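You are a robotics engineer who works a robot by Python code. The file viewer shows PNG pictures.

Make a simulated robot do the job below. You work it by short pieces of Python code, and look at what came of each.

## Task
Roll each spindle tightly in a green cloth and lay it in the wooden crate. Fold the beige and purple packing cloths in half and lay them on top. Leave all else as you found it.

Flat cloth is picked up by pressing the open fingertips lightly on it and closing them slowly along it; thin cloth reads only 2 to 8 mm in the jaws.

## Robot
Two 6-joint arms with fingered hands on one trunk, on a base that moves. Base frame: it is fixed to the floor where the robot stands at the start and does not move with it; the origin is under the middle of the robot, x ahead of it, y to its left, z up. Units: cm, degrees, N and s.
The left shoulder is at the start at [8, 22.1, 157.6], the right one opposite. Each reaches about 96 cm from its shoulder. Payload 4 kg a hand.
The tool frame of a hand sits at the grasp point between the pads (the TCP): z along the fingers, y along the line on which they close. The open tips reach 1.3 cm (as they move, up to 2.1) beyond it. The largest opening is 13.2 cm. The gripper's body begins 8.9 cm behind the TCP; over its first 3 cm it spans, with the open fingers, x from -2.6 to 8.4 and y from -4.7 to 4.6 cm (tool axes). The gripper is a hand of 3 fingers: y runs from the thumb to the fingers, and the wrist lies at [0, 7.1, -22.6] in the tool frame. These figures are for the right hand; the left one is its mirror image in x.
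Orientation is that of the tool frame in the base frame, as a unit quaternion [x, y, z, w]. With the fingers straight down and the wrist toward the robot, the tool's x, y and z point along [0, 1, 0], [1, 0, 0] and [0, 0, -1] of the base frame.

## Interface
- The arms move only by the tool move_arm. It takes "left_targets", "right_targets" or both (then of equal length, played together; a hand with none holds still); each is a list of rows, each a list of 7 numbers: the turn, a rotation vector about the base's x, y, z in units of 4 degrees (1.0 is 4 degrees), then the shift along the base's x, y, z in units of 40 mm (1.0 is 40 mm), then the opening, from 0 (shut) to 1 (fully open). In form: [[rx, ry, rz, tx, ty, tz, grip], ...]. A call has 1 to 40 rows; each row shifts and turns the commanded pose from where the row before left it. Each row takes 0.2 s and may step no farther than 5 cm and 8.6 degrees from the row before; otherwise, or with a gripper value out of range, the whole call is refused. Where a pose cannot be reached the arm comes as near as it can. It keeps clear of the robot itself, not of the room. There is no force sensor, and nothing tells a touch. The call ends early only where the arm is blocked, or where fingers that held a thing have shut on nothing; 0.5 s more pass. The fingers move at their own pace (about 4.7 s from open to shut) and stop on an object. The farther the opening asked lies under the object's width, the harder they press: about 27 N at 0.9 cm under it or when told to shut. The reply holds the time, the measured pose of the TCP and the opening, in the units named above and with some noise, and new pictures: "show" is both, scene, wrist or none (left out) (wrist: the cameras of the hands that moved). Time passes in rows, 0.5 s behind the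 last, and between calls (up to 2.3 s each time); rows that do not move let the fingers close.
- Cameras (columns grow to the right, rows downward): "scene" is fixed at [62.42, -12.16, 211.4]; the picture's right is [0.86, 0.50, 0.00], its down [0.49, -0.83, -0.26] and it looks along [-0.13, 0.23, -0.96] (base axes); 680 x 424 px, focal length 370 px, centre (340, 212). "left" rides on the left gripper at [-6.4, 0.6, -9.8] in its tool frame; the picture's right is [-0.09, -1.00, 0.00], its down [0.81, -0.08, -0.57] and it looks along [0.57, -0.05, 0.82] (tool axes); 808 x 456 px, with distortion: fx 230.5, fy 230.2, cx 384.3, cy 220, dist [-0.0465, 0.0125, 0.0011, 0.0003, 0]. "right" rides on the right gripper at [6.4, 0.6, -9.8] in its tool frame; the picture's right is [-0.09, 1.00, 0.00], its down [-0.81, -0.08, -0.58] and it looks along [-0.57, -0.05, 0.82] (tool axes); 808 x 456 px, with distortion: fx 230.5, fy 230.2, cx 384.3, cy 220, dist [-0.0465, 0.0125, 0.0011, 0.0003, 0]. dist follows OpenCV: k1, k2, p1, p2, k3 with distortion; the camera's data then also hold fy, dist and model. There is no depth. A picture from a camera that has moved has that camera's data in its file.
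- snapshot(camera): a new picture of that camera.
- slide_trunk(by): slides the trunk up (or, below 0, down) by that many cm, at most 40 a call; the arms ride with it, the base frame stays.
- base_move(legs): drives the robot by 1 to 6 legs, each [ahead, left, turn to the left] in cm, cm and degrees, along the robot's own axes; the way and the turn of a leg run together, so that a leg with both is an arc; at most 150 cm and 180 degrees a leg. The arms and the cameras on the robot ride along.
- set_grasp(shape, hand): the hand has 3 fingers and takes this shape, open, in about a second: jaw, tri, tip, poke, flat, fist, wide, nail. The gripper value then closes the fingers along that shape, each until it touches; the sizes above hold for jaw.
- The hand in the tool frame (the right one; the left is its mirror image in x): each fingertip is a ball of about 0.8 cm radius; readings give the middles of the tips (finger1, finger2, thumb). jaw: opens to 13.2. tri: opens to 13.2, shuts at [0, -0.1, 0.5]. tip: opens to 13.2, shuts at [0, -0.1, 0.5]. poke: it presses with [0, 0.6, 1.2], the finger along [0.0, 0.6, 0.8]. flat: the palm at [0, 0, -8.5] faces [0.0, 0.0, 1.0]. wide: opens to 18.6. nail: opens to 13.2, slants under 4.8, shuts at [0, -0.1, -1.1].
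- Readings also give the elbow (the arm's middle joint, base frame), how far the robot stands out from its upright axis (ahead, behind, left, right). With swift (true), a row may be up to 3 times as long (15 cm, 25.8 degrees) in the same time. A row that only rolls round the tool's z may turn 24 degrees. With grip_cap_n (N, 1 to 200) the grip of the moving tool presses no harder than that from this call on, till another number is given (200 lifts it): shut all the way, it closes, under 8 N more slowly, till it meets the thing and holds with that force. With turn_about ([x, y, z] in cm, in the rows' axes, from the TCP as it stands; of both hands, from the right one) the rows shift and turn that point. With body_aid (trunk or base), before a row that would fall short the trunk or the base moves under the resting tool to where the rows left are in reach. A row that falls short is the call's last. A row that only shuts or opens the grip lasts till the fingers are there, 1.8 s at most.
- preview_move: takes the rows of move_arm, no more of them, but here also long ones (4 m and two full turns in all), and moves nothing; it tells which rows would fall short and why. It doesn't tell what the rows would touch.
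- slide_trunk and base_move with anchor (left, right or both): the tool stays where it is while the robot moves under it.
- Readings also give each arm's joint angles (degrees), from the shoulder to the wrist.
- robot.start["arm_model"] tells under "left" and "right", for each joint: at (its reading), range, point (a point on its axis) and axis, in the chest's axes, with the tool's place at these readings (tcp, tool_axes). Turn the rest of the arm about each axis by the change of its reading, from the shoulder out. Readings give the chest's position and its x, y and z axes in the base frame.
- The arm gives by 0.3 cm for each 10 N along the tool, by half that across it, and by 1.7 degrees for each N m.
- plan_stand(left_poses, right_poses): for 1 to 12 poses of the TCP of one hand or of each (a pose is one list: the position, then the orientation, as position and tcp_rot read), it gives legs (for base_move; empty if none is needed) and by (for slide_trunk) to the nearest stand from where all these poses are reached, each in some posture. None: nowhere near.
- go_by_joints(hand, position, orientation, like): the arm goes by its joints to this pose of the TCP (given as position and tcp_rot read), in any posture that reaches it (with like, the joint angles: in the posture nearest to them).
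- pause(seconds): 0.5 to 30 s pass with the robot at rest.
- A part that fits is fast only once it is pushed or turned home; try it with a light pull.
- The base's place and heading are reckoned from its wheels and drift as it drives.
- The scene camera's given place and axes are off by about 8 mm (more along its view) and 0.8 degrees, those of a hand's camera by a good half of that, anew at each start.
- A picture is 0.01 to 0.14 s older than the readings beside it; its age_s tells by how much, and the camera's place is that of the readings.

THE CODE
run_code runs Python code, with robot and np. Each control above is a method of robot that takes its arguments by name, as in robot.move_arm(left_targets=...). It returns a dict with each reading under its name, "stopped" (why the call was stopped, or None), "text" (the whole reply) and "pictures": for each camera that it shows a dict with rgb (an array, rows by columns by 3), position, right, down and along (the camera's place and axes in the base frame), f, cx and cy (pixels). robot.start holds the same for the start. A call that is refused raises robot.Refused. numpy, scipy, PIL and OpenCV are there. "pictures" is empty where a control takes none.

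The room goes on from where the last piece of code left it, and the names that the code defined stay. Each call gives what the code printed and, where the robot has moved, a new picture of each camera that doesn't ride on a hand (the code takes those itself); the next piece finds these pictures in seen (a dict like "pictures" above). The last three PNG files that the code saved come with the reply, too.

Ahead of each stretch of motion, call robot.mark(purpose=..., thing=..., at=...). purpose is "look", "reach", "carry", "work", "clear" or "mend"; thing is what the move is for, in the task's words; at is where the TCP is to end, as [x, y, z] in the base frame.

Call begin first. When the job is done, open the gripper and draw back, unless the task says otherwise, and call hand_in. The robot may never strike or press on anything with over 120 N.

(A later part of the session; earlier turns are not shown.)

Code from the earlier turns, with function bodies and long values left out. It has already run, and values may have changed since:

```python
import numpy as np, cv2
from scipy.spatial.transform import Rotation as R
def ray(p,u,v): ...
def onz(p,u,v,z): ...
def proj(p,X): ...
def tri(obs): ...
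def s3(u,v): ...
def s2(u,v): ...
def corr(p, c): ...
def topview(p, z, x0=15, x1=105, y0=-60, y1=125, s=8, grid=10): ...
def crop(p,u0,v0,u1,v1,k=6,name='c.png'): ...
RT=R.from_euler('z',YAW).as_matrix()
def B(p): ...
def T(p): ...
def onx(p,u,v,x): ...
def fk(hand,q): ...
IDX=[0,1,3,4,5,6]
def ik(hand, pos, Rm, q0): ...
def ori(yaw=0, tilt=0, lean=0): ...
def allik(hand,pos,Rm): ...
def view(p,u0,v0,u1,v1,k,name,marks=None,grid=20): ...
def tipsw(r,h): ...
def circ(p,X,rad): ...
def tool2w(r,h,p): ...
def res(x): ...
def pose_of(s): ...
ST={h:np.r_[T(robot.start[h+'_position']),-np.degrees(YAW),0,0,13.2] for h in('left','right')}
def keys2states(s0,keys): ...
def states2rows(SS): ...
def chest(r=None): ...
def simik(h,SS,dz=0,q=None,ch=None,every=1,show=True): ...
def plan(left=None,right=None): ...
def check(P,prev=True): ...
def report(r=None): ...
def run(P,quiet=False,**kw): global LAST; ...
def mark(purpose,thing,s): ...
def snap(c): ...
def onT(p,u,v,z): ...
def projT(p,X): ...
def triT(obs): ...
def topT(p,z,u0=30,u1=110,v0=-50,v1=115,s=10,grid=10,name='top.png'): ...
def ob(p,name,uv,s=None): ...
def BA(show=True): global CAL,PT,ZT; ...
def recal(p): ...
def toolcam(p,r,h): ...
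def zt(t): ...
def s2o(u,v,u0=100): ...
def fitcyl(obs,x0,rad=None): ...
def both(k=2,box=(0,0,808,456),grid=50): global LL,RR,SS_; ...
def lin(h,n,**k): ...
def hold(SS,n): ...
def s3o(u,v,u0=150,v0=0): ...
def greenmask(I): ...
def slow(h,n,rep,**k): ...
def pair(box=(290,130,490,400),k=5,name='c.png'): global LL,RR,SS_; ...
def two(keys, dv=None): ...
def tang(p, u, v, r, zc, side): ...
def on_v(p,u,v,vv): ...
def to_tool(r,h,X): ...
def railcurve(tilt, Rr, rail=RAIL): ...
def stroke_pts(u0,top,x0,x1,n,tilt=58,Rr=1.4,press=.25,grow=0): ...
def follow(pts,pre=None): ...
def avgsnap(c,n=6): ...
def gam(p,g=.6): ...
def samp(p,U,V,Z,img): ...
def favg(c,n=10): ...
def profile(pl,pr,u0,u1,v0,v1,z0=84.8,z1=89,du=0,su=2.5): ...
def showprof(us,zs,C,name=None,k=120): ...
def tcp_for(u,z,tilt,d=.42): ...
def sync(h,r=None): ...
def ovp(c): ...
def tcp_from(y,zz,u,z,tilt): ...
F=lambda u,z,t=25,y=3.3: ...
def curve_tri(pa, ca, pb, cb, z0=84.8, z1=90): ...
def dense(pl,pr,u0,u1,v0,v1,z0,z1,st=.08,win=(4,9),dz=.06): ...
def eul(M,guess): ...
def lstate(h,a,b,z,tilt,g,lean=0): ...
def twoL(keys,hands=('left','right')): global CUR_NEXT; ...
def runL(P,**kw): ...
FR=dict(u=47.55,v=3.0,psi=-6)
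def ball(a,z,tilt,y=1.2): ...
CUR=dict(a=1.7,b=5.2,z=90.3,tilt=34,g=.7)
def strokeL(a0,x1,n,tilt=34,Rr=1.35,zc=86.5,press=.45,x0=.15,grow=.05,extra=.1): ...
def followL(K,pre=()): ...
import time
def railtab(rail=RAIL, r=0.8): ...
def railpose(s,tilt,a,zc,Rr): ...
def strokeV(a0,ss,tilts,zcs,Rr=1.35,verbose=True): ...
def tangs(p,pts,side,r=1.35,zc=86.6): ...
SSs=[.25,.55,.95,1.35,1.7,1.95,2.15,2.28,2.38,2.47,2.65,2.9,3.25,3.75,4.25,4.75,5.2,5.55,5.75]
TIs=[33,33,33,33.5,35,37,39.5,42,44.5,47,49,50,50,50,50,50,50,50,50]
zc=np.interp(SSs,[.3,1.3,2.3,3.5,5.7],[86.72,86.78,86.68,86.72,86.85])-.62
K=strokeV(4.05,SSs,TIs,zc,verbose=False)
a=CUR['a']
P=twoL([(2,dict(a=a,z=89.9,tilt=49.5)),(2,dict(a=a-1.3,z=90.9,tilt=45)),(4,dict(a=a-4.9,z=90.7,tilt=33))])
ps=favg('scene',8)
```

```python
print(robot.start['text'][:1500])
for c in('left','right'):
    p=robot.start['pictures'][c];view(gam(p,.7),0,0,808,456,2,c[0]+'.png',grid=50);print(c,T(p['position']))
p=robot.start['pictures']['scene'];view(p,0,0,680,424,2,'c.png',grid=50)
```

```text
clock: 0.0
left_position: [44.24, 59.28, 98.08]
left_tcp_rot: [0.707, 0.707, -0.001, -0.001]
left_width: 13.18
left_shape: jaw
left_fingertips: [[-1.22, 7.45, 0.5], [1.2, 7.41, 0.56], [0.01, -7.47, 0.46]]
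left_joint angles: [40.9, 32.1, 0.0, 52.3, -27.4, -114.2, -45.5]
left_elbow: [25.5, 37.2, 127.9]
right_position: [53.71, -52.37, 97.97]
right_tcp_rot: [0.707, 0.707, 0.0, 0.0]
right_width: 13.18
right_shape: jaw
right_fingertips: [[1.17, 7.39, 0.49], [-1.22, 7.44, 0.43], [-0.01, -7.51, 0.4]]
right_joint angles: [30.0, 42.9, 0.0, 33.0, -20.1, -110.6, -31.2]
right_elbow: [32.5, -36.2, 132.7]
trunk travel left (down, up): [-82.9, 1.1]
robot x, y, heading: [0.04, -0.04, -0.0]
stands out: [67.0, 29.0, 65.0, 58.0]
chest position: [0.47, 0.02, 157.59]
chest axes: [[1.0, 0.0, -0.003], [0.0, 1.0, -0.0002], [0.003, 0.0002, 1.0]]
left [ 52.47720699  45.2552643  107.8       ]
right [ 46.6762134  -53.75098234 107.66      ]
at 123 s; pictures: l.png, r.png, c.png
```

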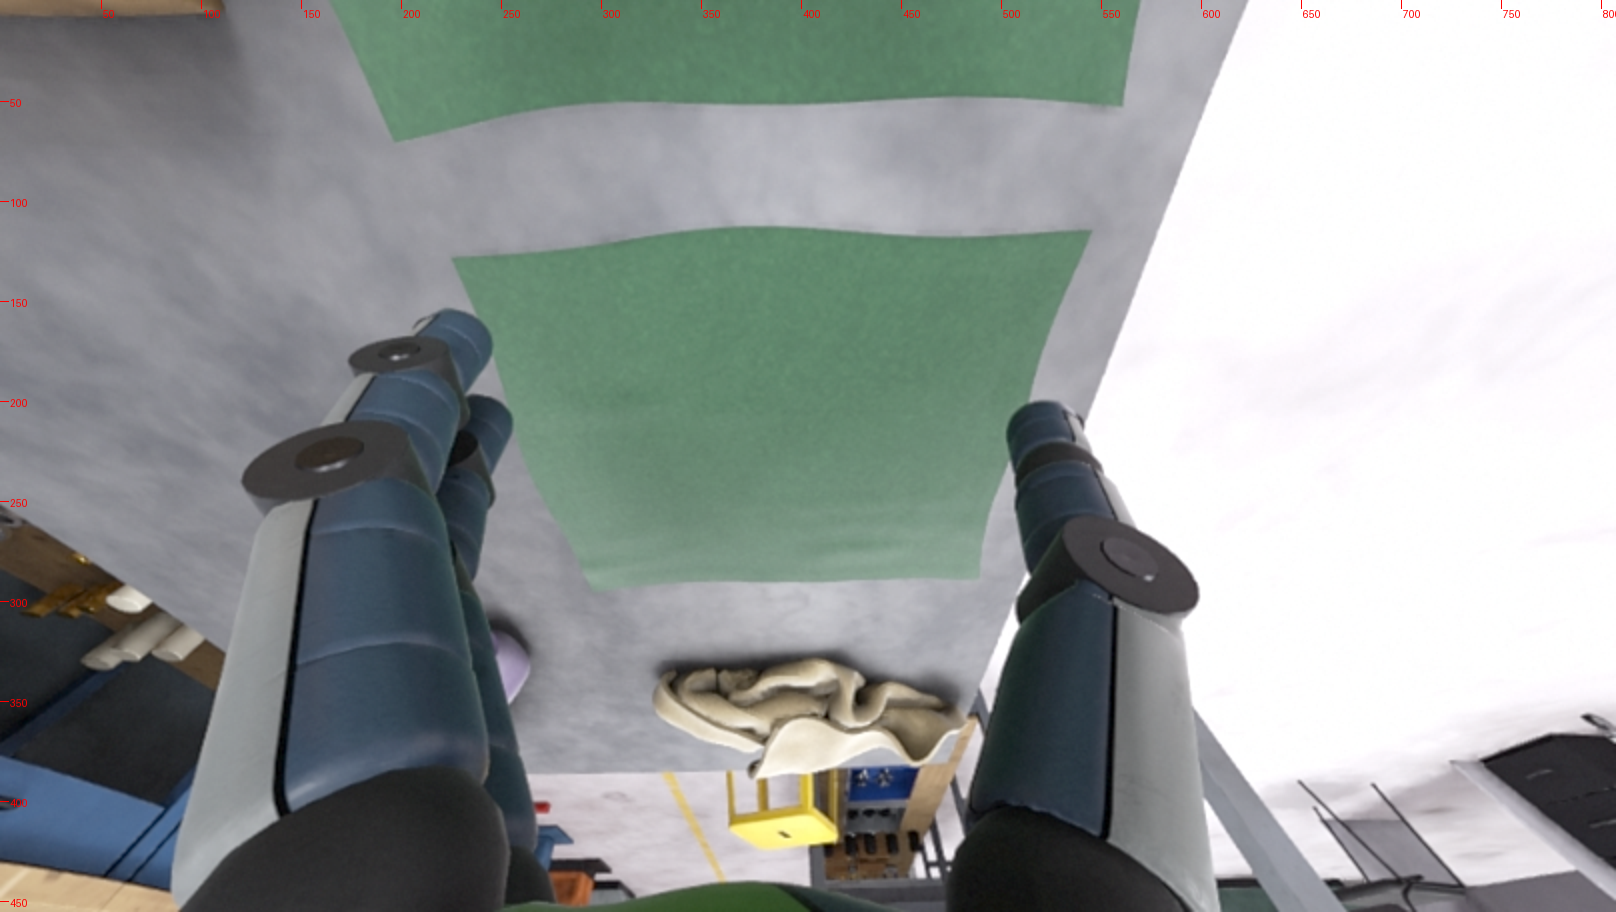

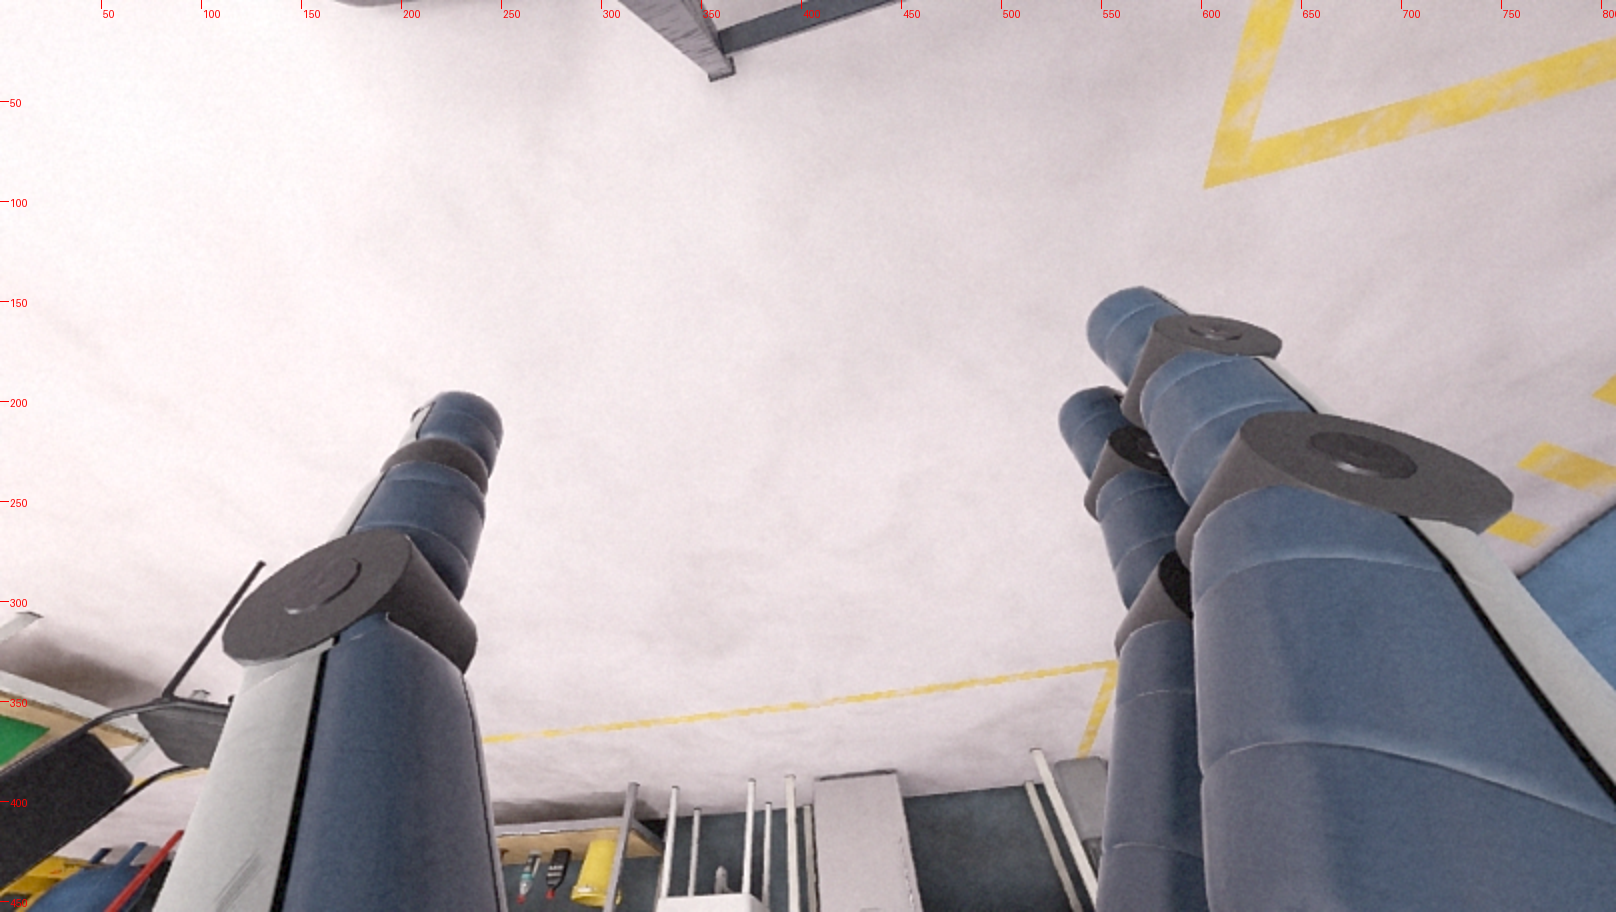

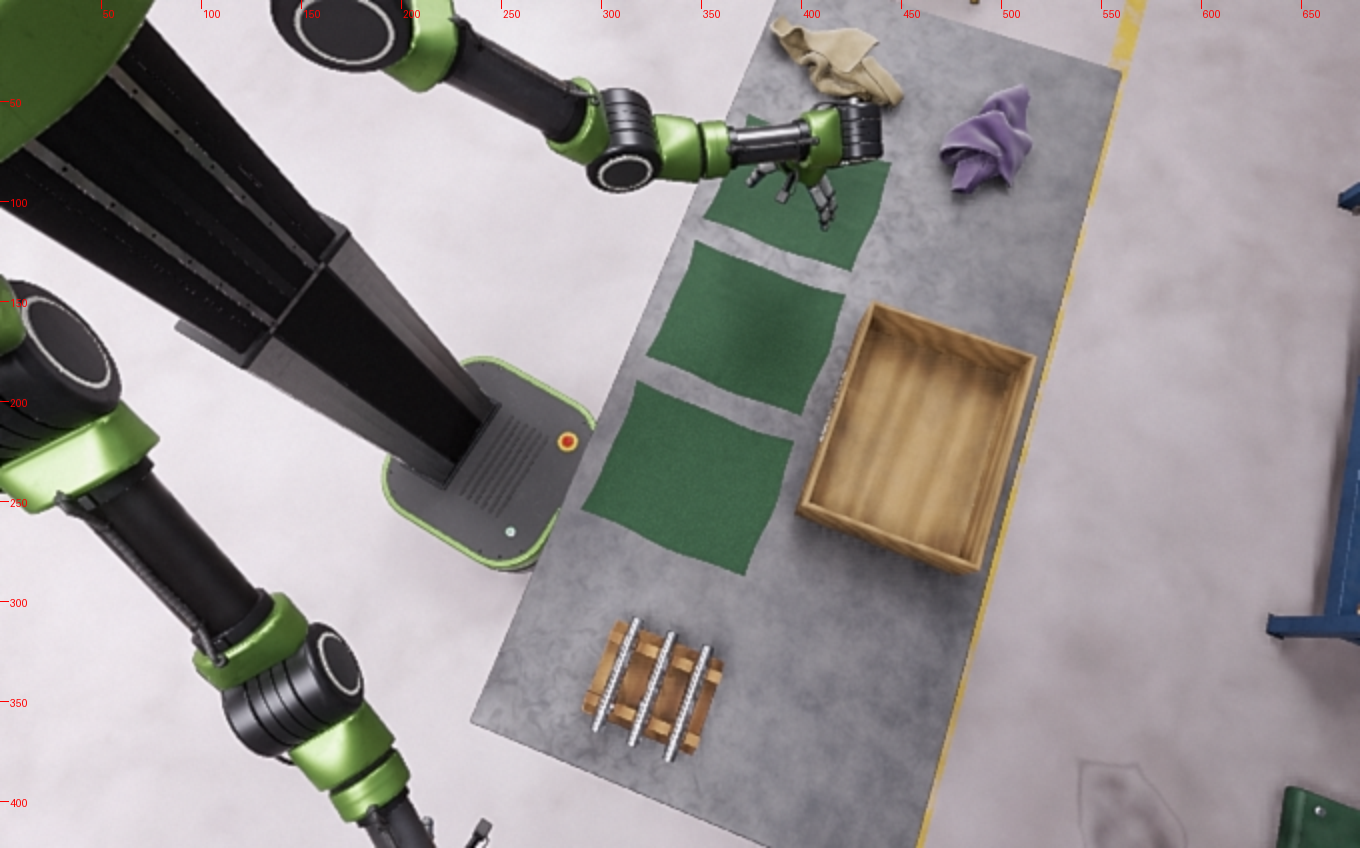

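```python
def chest_at(ub,vb,z,psi=0):
    A=RT@R.from_euler('z',psi,degrees=True).as_matrix();return B([ub,vb,z]),A
def reach(h,s,ch,qs=None):
    c,A=ch;p,M=pose_of(np.array(s,float));best=None
    sg=1 if h=='left' else -1
    for q0 in (qs or [[-15,10,0,80,-40,-40,-130],[-15,20,0,50,-20,-60,-150],[-30,10,0,70,-100,-30,-70]]):
        q,e=ik(h,A.T@(p-c),A.T@M,q0)
        if best is None or e<best[1]: best=(q,e)
        if e<.02:break
    return best
t0=time.time()
for ub,z in((0,145.6),(10,145.6),(10,140),(15,145.6),(15,140)):
    ch=chest_at(ub,32.5,z);print('base u',ub,'chest',z)
    for h,yw in(('left',-180),('right',180)):
        for u in(83,88.5,94):
            out=[]
            for t in(5,15,25):
                q,e=reach(h,[u,21.8,87.8,yw,t,0,3],ch);out.append('t%d:%s'%(t,q[IDX].round().astype(int) if e<.05 else 'x%.1f'%e))
            print('  ',h,u,*out)
print(time.time()-t0)
```

```text
base u 0 chest 145.6
   left 83 t5:x8.1 t15:x6.9 t25:x6.2
   left 88.5 t5:x11.9 t15:x10.8 t25:x10.1
   left 94 t5:x15.9 t15:x14.9 t25:x14.2
   right 83 t5:x3.4 t15:x1.8 t25:x0.7
   right 88.5 t5:x7.3 t15:x6.0 t25:x5.0
   right 94 t5:x11.5 t15:x10.3 t25:x9.5
base u 10 chest 145.6
   left 83 t5:x1.8 t15:x0.5 t25:[-34  45  22 -78 -31 -88]
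   left 88.5 t5:x5.1 t15:x3.9 t25:x3.1
   left 94 t5:x8.7 t15:x7.6 t25:x6.9
   right 83 t5:[ -11   33   51  -12  -41 -163] t15:[ -12   26   60  -18  -33 -157] t25:[ -13   21   64  -31  -24 -146]
   right 88.5 t5:x0.3 t15:[ -11   40   37  -23  -24 -153] t25:[ -12   33   45  -39  -17 -137]
   right 94 t5:x4.1 t15:x2.6 t25:x1.5
base u 10 chest 140
   left 83 t5:[ -30   56   18  -34  -39 -130] t15:[ -32   43   40  -41  -41 -127] t25:[ -34   37   47  -55  -37 -115]
   left 88.5 t5:x3.1 t15:x1.7 t25:x0.6
   left 94 t5:x6.6 t15:x5.3 t25:x4.3
   right 83 t5:[ -11   32   63  -10  -51 -165] t15:[ -12   25   71  -15  -43 -162] t25:[ -13   20   75  -22  -32 -155]
   right 88.5 t5:[ -10   45   40  -11  -41 -164] t15:[ -11   36   53  -16  -36 -161] t25:[ -12   30   59  -24  -27 -153]
   right 94 t5:x2.0 t15:x0.2 t25:[ -11   44   35  -35  -17 -141]
base u 15 chest 145.6
   left 83 t5:[ -33   43   34  -34  -42 -129] t15:[ -35   35   45  -46  -40 -120] t25:[ -36   30   49  -62  -37 -106]
   left 88.5 t5:x2.1 t15:x0.8 t25:[-33  50  12 -88 -30 -77]
   left 94 t5:x5.5 t15:x4.2 t25:x3.5
   right 83 t5:[ -13   23   68  -12  -47 -163] t15:[ -13   17   73  -18  -38 -158] t25:[ -14   12   76  -29  -27 -147]
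   right 88.5 t5:[ -11   35   49  -12  -40 -162] t15:[ -12   27   58  -19  -33 -157] t25:[ -13   22   62  -31  -23 -146]
   right 94 t5:x0.7 t15:[ -11   42   33  -24  -22 -151] t25:[ -12   34   42  -41  -16 -135]
base u 15 chest 140
   left 83 t5:[ -33   39   50  -28  -53 -138] t15:[ -34   33   58  -38  -49 -131] t25:[ -36   28   62  -51  -43 -120]
   left 88.5 t5:x0.2 t15:[ -32   45   37  -42  -40 -126] t25:[ -33   38   45  -56  -37 -114]
   left 94 t5:x3.4 t15:x2.0 t25:x1.0
   right 83 t5:[ -13   23   77  -11  -57 -165] t15:[ -13   17   83  -15  -47 -162] t25:[ -14   12   86  -22  -36 -155]
   right 88.5 t5:[ -11   33   61  -10  -51 -165] t15:[ -12   26   69  -15  -42 -162] t25:[ -13   21   74  -22  -32 -155]
   right 94 t5:[ -10   47   37  -11  -40 -164] t15:[ -11   37   51  -16  -35 -161] t25:[ -12   31   58  -24  -26 -153]
4.118861198425293
at 123 s; pictures: none, as the robot has not moved
```

```python
for ub,z in((0,145.6),(5,145.6),(10,145.6),(10,140),(10,152),(15,145.6),(15,152)):
    ch=chest_at(ub,32.5,z);print('base u',ub,'chest',z)
    for nm,(u,zz,t,dv) in dict(pinch=(41,86.3,-1.5,6.2),over=(52,88,-14,6.2),pull=(44,87,-25,6.2),s33=(44,89,33,5.2),s50=(50,89,50,5.2),e50=(68,88.7,50,5.2),pick=(62,86.7,10,0)).items():
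        q,e=reach('left',[u,32.5+dv,zz,-180,t,0,3],ch);q2,e2=reach('right',[u,32.5-dv,zz,180,t,0,3],ch)
        el=fk('left',q)[2][3]
        print('  ',nm,q[IDX].round().astype(int),round(e,2),q2[IDX].round().astype(int),round(e2,2),'elbow',el.round())
```

```text
base u 0 chest 145.6
   pinch [ -31  -11  108  -20  -65 -146] 0.0 [ -31  -11  108  -20  -65 -146] 0.0 elbow [  5.  24. -38.]
   over [ -20   12   87   -9  -75 -159] 0.0 [ -20   12   87   -9  -75 -159] 0.0 elbow [ 18.  18. -36.]
   pull [ -22    7   92   -5  -85 -158] 0.0 [ -22    7   92   -6  -85 -158] 0.0 elbow [ 15.  19. -37.]
   s33 [ -43  -20  108  -68  -45 -105] 0.0 [ -43  -20  108  -68  -45 -105] 0.0 elbow [  1.  28. -37.]
   s50 [ -39  -15   94 -103  -41  -73] 0.0 [ -39  -15   94 -103  -41  -73] 0.0 elbow [  3.  26. -37.]
   e50 [ -24    9   68 -117  -27  -60] 0.0 [ -24    9   68 -117  -27  -60] 0.0 elbow [ 16.  18. -36.]
   pick [ -27   17   74  -28  -48 -142] 0.0 [ -27   17   74  -28  -48 -142] 0.0 elbow [ 21.  15. -35.]
base u 5 chest 145.6
   pinch [ -36  -17  114  -23  -66 -140] 0.0 [ -36  -17  114  -23  -66 -140] 0.0 elbow [  2.  26. -37.]
   over [ -23    5   96  -10  -77 -157] 0.0 [ -23    5   96  -10  -77 -157] 0.0 elbow [ 14.  19. -37.]
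   pull [ -25    0  100   -6  -87 -156] 0.0 [ -25    0  100   -6  -87 -156] 0.0 elbow [ 11.  21. -37.]
   s33 [-52 -25 111 -71 -53 -98] 0.0 [-52 -25 111 -71 -53 -99] 0.0 elbow [ -0.  32. -36.]
   s50 [ -47  -21   98 -101  -49  -73] 0.0 [ -47  -21   98 -101  -49  -73] 0.0 elbow [  1.  29. -36.]
   e50 [ -27    1   77 -111  -29  -66] 0.0 [ -27    1   77 -111  -29  -66] 0.0 elbow [ 12.  20. -37.]
   pick [ -30   10   84  -29  -51 -141] 0.0 [ -30   10   84  -29  -52 -141] 0.0 elbow [ 16.  17. -36.]
base u 10 chest 145.6
   pinch [ -43  -23  118  -27  -68 -133] 0.0 [ -43  -23  118  -27  -68 -132] 0.0 elbow [ -1.  30. -36.]
   over [ -26   -2  104  -11  -79 -154] 0.0 [ -26   -2  104  -11  -79 -154] 0.0 elbow [ 10.  21. -38.]
   pull [ -28   -7  107   -7  -87 -152] 0.0 [ -28   -7  107   -7  -87 -152] 0.0 elbow [  7.  22. -38.]
   s33 [-64 -29 114 -74 -64 -92] 0.0 [-64 -29 114 -73 -64 -92] 0.0 elbow [  1.  36. -35.]
   s50 [-58 -25 101 -98 -59 -74] 0.0 [-58 -25 101 -98 -59 -74] 0.0 elbow [  1.  33. -36.]
   e50 [ -31   -5   84 -108  -32  -69] 0.0 [ -31   -5   84 -108  -32  -69] 0.0 elbow [  8.  22. -38.]
   pick [ -33    3   92  -31  -55 -138] 0.0 [ -33    3   92  -31  -55 -138] 0.0 elbow [ 12.  19. -37.]
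base u 10 chest 140
   pinch [ -43  -23  127  -26  -76 -137] 0.0 [ -43  -22  127  -26  -76 -137] 0.0 elbow [ -0.  29. -36.]
   over [ -26   -1  112  -11  -88 -156] 0.0 [ -26   -1  112  -11  -88 -156] 0.0 elbow [ 11.  21. -37.]
   pull [ -28   -6  115   -7  -97 -153] 0.0 [ -28   -6  115   -7  -97 -153] 0.0 elbow [  8.  22. -38.]
   s33 [ -64  -30  124  -70  -67 -102] 0.0 [ -64  -30  124  -70  -67 -102] 0.0 elbow [  1.  36. -34.]
   s50 [-58 -27 112 -93 -58 -84] 0.0 [-58 -27 112 -93 -58 -84] 0.0 elbow [  0.  34. -35.]
   e50 [-31  -7  96 -92 -31 -87] 0.0 [-31  -7  96 -92 -31 -87] 0.0 elbow [  7.  23. -38.]
   pick [ -33    3  101  -28  -63 -143] 0.0 [ -33    3  101  -28  -63 -143] 0.0 elbow [ 13.  19. -37.]
base u 10 chest 152
   pinch [ -43  -22  107  -30  -59 -127] 0.0 [ -43  -22  107  -30  -59 -127] 0.0 elbow [ -0.  29. -36.]
   over [ -26   -2   94  -12  -68 -152] 0.0 [ -26   -2   94  -12  -68 -152] 0.0 elbow [ 10.  21. -38.]
   pull [ -28   -7   96   -7  -77 -151] 0.0 [ -28   -7   96   -7  -77 -151] 0.0 elbow [  7.  22. -38.]
   s33 [-64 -26 101 -79 -62 -82] 0.0 [-64 -26 101 -78 -62 -82] 0.0 elbow [  2.  34. -35.]
   s50 [ -58  -21   86 -104  -61  -62] 0.0 [ -58  -21   86 -104  -61  -62] 0.0 elbow [  3.  30. -36.]
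   e50 [ -31   -1   68 -123  -37  -51] 0.0 [ -31   -1   68 -123  -37  -51] 0.0 elbow [ 10.  21. -38.]
   pick [ -33    4   80  -36  -45 -130] 0.0 [ -33    4   80  -36  -46 -130] 0.0 elbow [ 13.  19. -37.]
base u 15 chest 145.6
   pinch [ -53  -28  122  -32  -71 -122] 0.0 [ -53  -28  122  -32  -71 -122] 0.0 elbow [ -1.  34. -35.]
   over [ -30   -9  111  -13  -80 -151] 0.0 [ -30   -9  111  -13  -80 -151] 0.0 elbow [  6.  23. -38.]
   pull [ -33  -14  113   -8  -87 -148] 0.0 [ -33  -14  113   -8  -87 -148] 0.0 elbow [  3.  25. -37.]
   s33 [-80 -32 115 -74 -78 -87] 0.0 [-80 -32 115 -74 -78 -87] 0.0 elbow [  5.  38. -34.]
   s50 [-72 -28 103 -95 -73 -74] 0.0 [-72 -28 103 -95 -73 -74] 0.0 elbow [  3.  36. -35.]
   e50 [ -36  -12   90 -105  -37  -71] 0.0 [ -36  -12   90 -105  -37  -71] 0.0 elbow [  5.  24. -37.]
   pick [ -38   -3   99  -34  -58 -134] 0.0 [ -38   -3   99  -34  -58 -134] 0.0 elbow [  9.  21. -38.]
base u 15 chest 152
   pinch [ -53  -27  110  -34  -62 -116] 0.0 [ -53  -27  110  -34  -62 -116] 0.0 elbow [ -1.  33. -35.]
   over [ -30   -9  101  -13  -69 -148] 0.0 [ -30   -9  101  -13  -69 -148] 0.0 elbow [  6.  23. -38.]
   pull [ -33  -13  102   -8  -77 -146] 0.0 [ -33  -13  102   -8  -77 -146] 0.0 elbow [  3.  25. -37.]
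   s33 [-80 -29 102 -76 -76 -77] 0.0 [-80 -29 102 -76 -76 -77] 0.0 elbow [  5.  36. -35.]
   s50 [-72 -24  88 -98 -74 -64] 0.0 [-72 -24  88 -98 -74 -64] 0.0 elbow [  4.  33. -36.]
   e50 [ -36   -8   75 -118  -41  -55] 0.0 [ -36   -8   75 -118  -41  -55] 0.0 elbow [  7.  23. -38.]
   pick [ -38   -2   87  -38  -49 -126] 0.0 [ -38   -2   87  -38  -49 -126] 0.0 elbow [  9.  21. -38.]
at 123 s; pictures: none, as the robot has not moved
```

```python
qs=[[30,40,0,40,-20,-100,-30],[50,40,0,40,30,-100,30],[50,30,0,50,60,-90,60]]
for ub,z in((12,145.6),(12,140),(15,140)):
    ch=chest_at(ub,32.5,z);print('base u',ub,'chest',z)
    for u in(54.15,60.2):
        for t in(0,8,16,25,35):
            q,e=reach('right',[u,-31.65,88.7,0,t,0,3],ch,qs)
            q2,e2=reach('right',[u,-31.65,88.7,-180,t,0,3],ch,[[50,30,0,50,20,-50,130],[50,20,0,70,40,-50,100]])
            print('  ',u,t,'std',q[IDX].round().astype(int),round(e,2),'rev',q2[IDX].round().astype(int),round(e2,2))
```

```text
base u 12 chest 145.6
   54.15 0 std [  45   37   49  -30 -113  -50] 0.0 rev [ 57  19  77  34 -74 120] 0.0
   54.15 8 std [  48   31   59  -25 -111  -52] 0.0 rev [ 60  16  79  42 -72 115] 0.0
   54.15 16 std [  50   27   67  -19 -109  -54] 0.0 rev [ 63  14  79  52 -70 109] 0.0
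   54.15 25 std [  53   23   73  -13 -104  -55] 0.0 rev [ 66  12  78  63 -69 101] 0.0
   54.15 35 std [ 57  19  77  -4 -99 -57] 0.0 rev [ 69  11  74  76 -69  91] 0.0
   60.2 0 std [ 41  56  12 -26 -99 -38] 0.12 rev [ 51  25  68  33 -69 123] 0.0
   60.2 8 std [  43   42   41  -22 -106  -45] 0.0 rev [ 54  22  70  41 -66 118] 0.0
   60.2 16 std [  46   35   53  -18 -105  -48] 0.0 rev [ 57  19  72  51 -64 111] 0.0
   60.2 25 std [  48   30   61  -12 -101  -50] 0.0 rev [ 60  17  71  62 -62 102] 0.0
   60.2 35 std [ 52  25  68  -4 -96 -52] 0.0 rev [ 63  16  68  76 -62  91] 0.0
base u 12 chest 140
   54.15 0 std [  46   35   59  -33 -115  -58] 2.7 rev [ 57  20  85  33 -82 125] 0.0
   54.15 8 std [  48   29   70  -27 -115  -58] 1.84 rev [ 60  17  87  41 -79 121] 0.0
   54.15 16 std [  50   26   76  -20 -115  -58] 0.76 rev [ 63  14  88  49 -76 116] 0.0
   54.15 25 std [  53   23   81  -13 -113  -58] 0.0 rev [ 66  12  87  60 -73 110] 0.0
   54.15 35 std [  57   20   85   -5 -108  -58] 0.0 rev [ 69  10  85  72 -72 101] 0.0
   60.2 0 std [  41   48   38  -28 -115  -47] 0.39 rev [ 51  25  77  31 -77 128] 0.0
   60.2 8 std [  43   40   53  -24 -115  -50] 0.41 rev [ 54  22  80  39 -73 124] 0.0
   60.2 16 std [  46   35   63  -19 -114  -51] 0.0 rev [ 57  19  81  47 -70 119] 0.0
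   60.2 25 std [  48   30   71  -12 -110  -52] 0.0 rev [ 60  17  81  58 -67 112] 0.0
   60.2 35 std [  52   25   77   -4 -105  -52] 0.0 rev [ 63  14  79  71 -65 102] 0.0
base u 15 chest 140
   54.15 0 std [  48   28   70  -34 -115  -62] 3.07 rev [ 60  17  89  34 -84 123] 0.0
   54.15 8 std [  50   25   77  -28 -115  -62] 2.11 rev [ 63  15  90  42 -81 120] 0.0
   54.15 16 std [  53   23   81  -21 -115  -61] 1.02 rev [ 66  12  91  51 -79 115] 0.0
   54.15 25 std [  56   21   85  -14 -114  -61] 0.0 rev [ 70  10  90  61 -76 108] 0.0
   54.15 35 std [  60   17   89   -5 -109  -61] 0.0 rev [ 73   9  87  73 -75 100] 0.0
   60.2 0 std [  43   44   42  -30 -115  -51] 1.74 rev [ 54  22  81  32 -79 127] 0.0
   60.2 8 std [  46   35   62  -25 -115  -54] 1.3 rev [ 57  19  84  40 -76 123] 0.0
   60.2 16 std [  48   31   70  -20 -115  -54] 0.32 rev [ 60  17  85  48 -73 118] 0.0
   60.2 25 std [  51   27   76  -13 -112  -54] 0.0 rev [ 63  14  85  59 -70 111] 0.0
   60.2 35 std [  54   22   81   -4 -107  -55] 0.0 rev [ 66  12  82  72 -68 101] 0.0
at 123 s; pictures: none, as the robot has not moved
```

```python
FR.update(u=57.25,v=2.1,psi=-3.5);CUR['a']=1.8
ss=SSs[:15];ti=TIs[:15]
zc=np.interp(ss,[.3,2,3.2,4.3],[86.85,86.85,86.95,87.0])-.62
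K=strokeV(0,ss,ti,zc,verbose=False)
P=followL(K[1:],pre=[(2,dict(a=K[0]['a'],z=K[0]['z']+.85,tilt=33)),(2,K[0])])
check(P,False)
mark('work','roll the spindle in the green cloth',P['right'][-1])
r=runL(P)
both(2)
```

```text
left 18 rows, max turn 2.5, max shift 1.0
left ik err max 0.00 at 16 min [ -14.   -9.   81. -120.  -27. -139.] max [-12.  -2. 101. -39. -18. -59.] step [ 1.  2.  2. 12.  2. 12.] end [ -12.   -2.   81. -120.  -20.  -59.]
right 18 rows, max turn 2.5, max shift 1.0
right ik err max 0.00 at 6 min [ -40.    6.   63. -111.  -40. -114.] max [-36.  13.  85. -61. -32. -65.] step [1. 2. 2. 7. 1. 7.] end [ -36.   13.   63. -111.  -34.  -65.]
left cmd [  66.42    6.72   89.25 -182.25   49.95   -2.68    0.7 ] off [0.12 0.13 0.14] [-0.3  0.4 -0.2] w 0.74 tips [[-1.24, 1.21, 0.59], [1.24, 1.29, 0.63], [-0.01, -1.22, 0.38]] q [-11.4, -2.0, 82.6, -117.7, -18.9, -60.6]
right cmd [ 65.8   -3.59  89.22 177.75  49.95  -2.68   0.7 ] off [0.1  0.01 0.18] [-0.1  0.5 -0.3] w 0.66 tips [[1.23, 1.18, 0.49], [-1.12, 1.34, 0.59], [0.06, -1.31, 0.56]] q [-36.7, 13.2, 64.0, -109.1, -33.8, -67.2]
t 127.3 chest [0.17, 0.08, 145.64] base [0.04, -0.04, -0.0]
at 127 s; pictures: scene, r.png, l.png
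```

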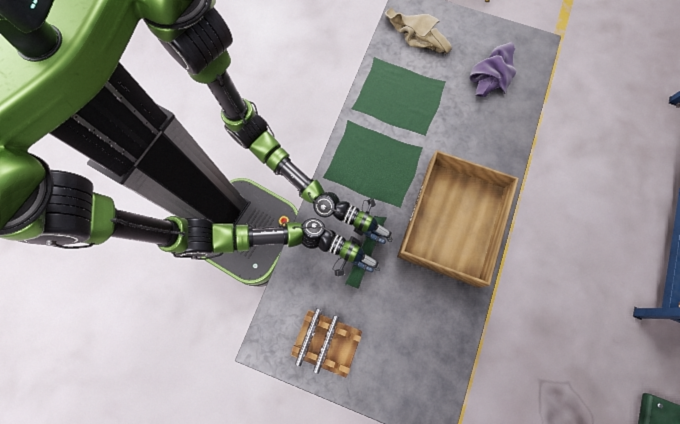

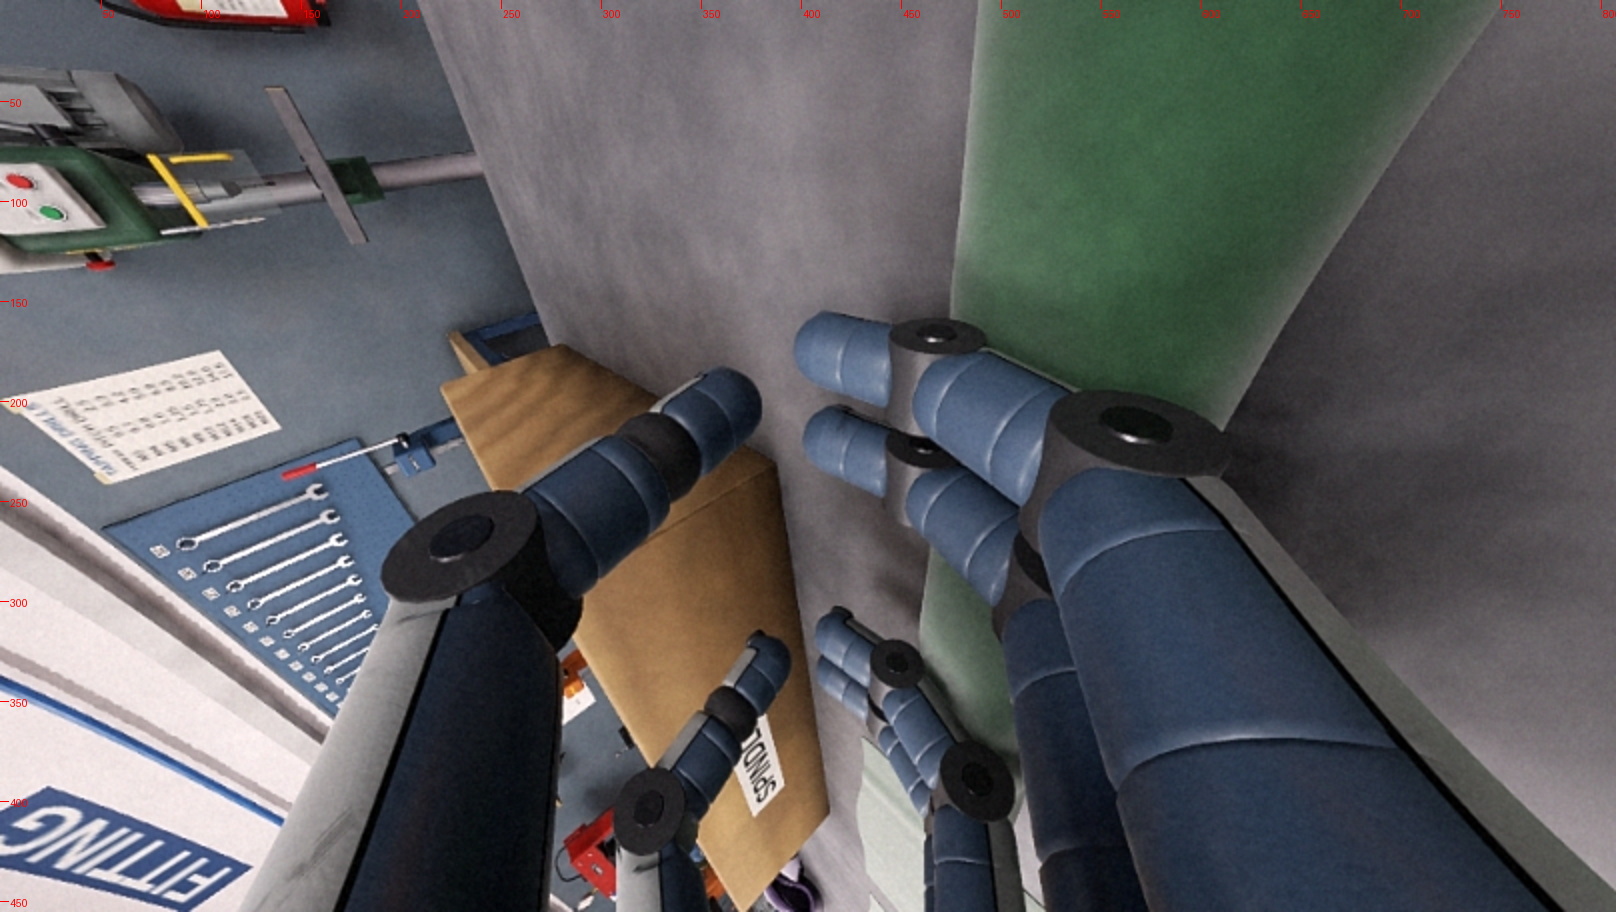

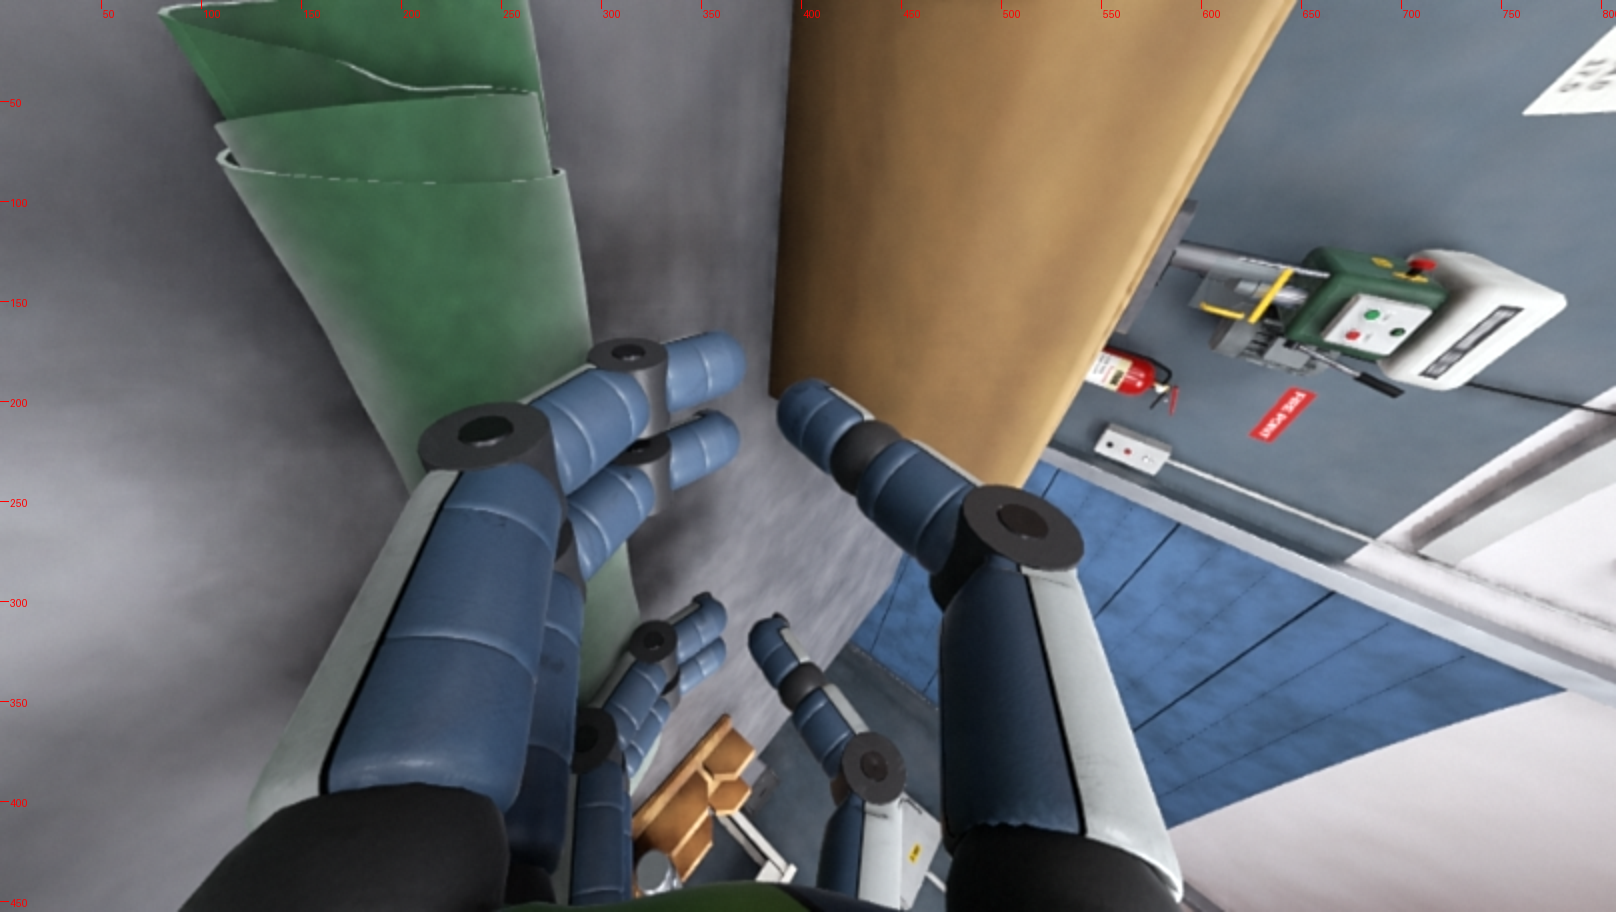

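```python
tangs(LL,[(218,160),(320,325),(408,495)],-1,1.6,86.8);tangs(RR,[(1498,5),(1330,250),(1228,425)],-1,1.6,86.8)
tangs(LL,[(566,172),(592,340),(638,610)],1,1.6,86.8);tangs(RR,[(980,5),(952,305),(920,630)],1,1.6,86.8)
L0=ST['left'];R0=ST['right']
P=plan(left=[(2,dict(z=90.8)),(4,dict(u=60,v=10,z=95,tilt=38,lean=-1)),(10,dict(u=40,v=14,z=98,yaw=-172,tilt=10,lean=0))],
       right=[(2,dict(z=90.8)),(4,dict(u=63.5,v=-2.8,z=93.3,tilt=37,g=2.6)),(10,dict(u=59.8,v=1.8,z=93,yaw=177,tilt=12,lean=-.6,g=5.6))])
check(P)
```

```text
[(61.45, 12.4), (61.5, 10.4), (61.39, 7.1)]
[(60.65, -8.6), (60.79, -6.7), (60.95, -4.4)]
[(62.2, 12.1), (62.12, 9.2), (61.91, -0.0)]
[(61.73, -9.7), (61.83, -5.8), (61.96, 3.2)]
left 16 rows, max turn 4.0, max shift 2.7
left ik err max 0.00 at 16 min [ -14.  -27.   81. -120.  -67. -151.] max [-10.  -1. 138. -24. -17. -59.] step [ 1.  3.  7. 24.  6. 25.] end [ -14.  -27.  138.  -24.  -67. -148.]
right 16 rows, max turn 4.3, max shift 1.1
right ik err max 0.00 at 14 min [ -39.   11.   63. -111.  -57. -140.] max [-36.  20.  82. -31. -31. -65.] step [ 0.  1.  5. 14.  3. 14.] end [ -39.   20.   79.  -31.  -57. -140.]
every row is in reach
left fingertips at the last pose, as now bent (base frame): [[35.9, 20.8, 97.1], [36.6, 18.6, 97.2], [38.7, 20.4, 97.8]]
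right fingertips at the last pose, as now bent (base frame): [[57.9, 9.7, 92.3], [57.6, 12.0, 92.3], [60.2, 11.1, 92.9]]
at 127 s; pictures: scene
```

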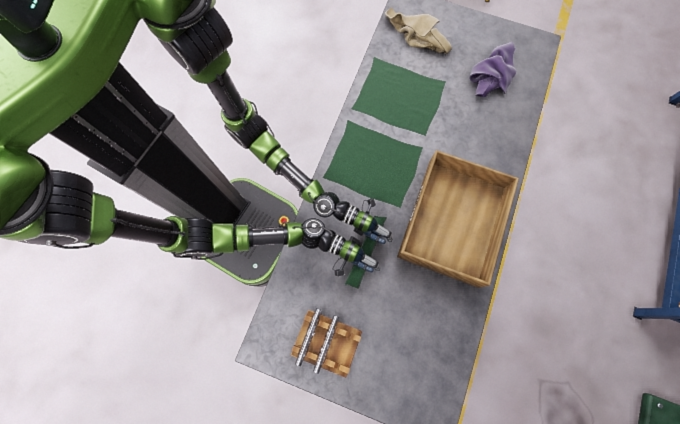

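```python
P=plan(left=[(2,dict(z=90.8)),(4,dict(u=61,v=10,z=94.5,tilt=40,lean=-1)),(10,dict(u=43,v=15,z=96,yaw=-170,tilt=10,lean=0))],
       right=[(2,dict(z=90.8)),(4,dict(u=63.5,v=-2.8,z=93.3,tilt=37,g=2.6)),(10,dict(u=60.2,v=1.8,z=92.5,yaw=177,tilt=12,lean=-.6,g=5.6))])
mark('reach','the rolled spindle',P['right'][-1])
r=run(P)
both(2)
ps=favg('scene',8);topT(gam(ps,.7),86.5,48,76,-16,20,30,2,'top.png')
```

```text
left cmd [  43.    15.    96.  -170.    10.     0.     0.7] off [ 0.03  0.08 -0.02] [-0.3  0.  -0.1] w 0.7 tips [[-1.14, 1.16, 0.48], [1.23, 1.26, 0.49], [-0.01, -1.22, 0.38]] q [-9.0, -24.1, 132.5, -22.0, -63.3, -149.7]
right cmd [ 60.2   1.8  92.5 177.   12.   -0.6   5.6] off [0.08 0.01 0.03] [-0.3  0.  -0.2] w 5.34 tips [[1.23, 3.55, 0.57], [-1.23, 3.46, 0.62], [-0.02, -3.56, 0.51]] q [-39.0, 20.2, 78.6, -31.7, -56.3, -139.2]
t 131.8 chest [0.23, 0.12, 145.64] base [0.04, -0.04, -0.0]
at 132 s; pictures: scene, r.png, l.png, top.png
```

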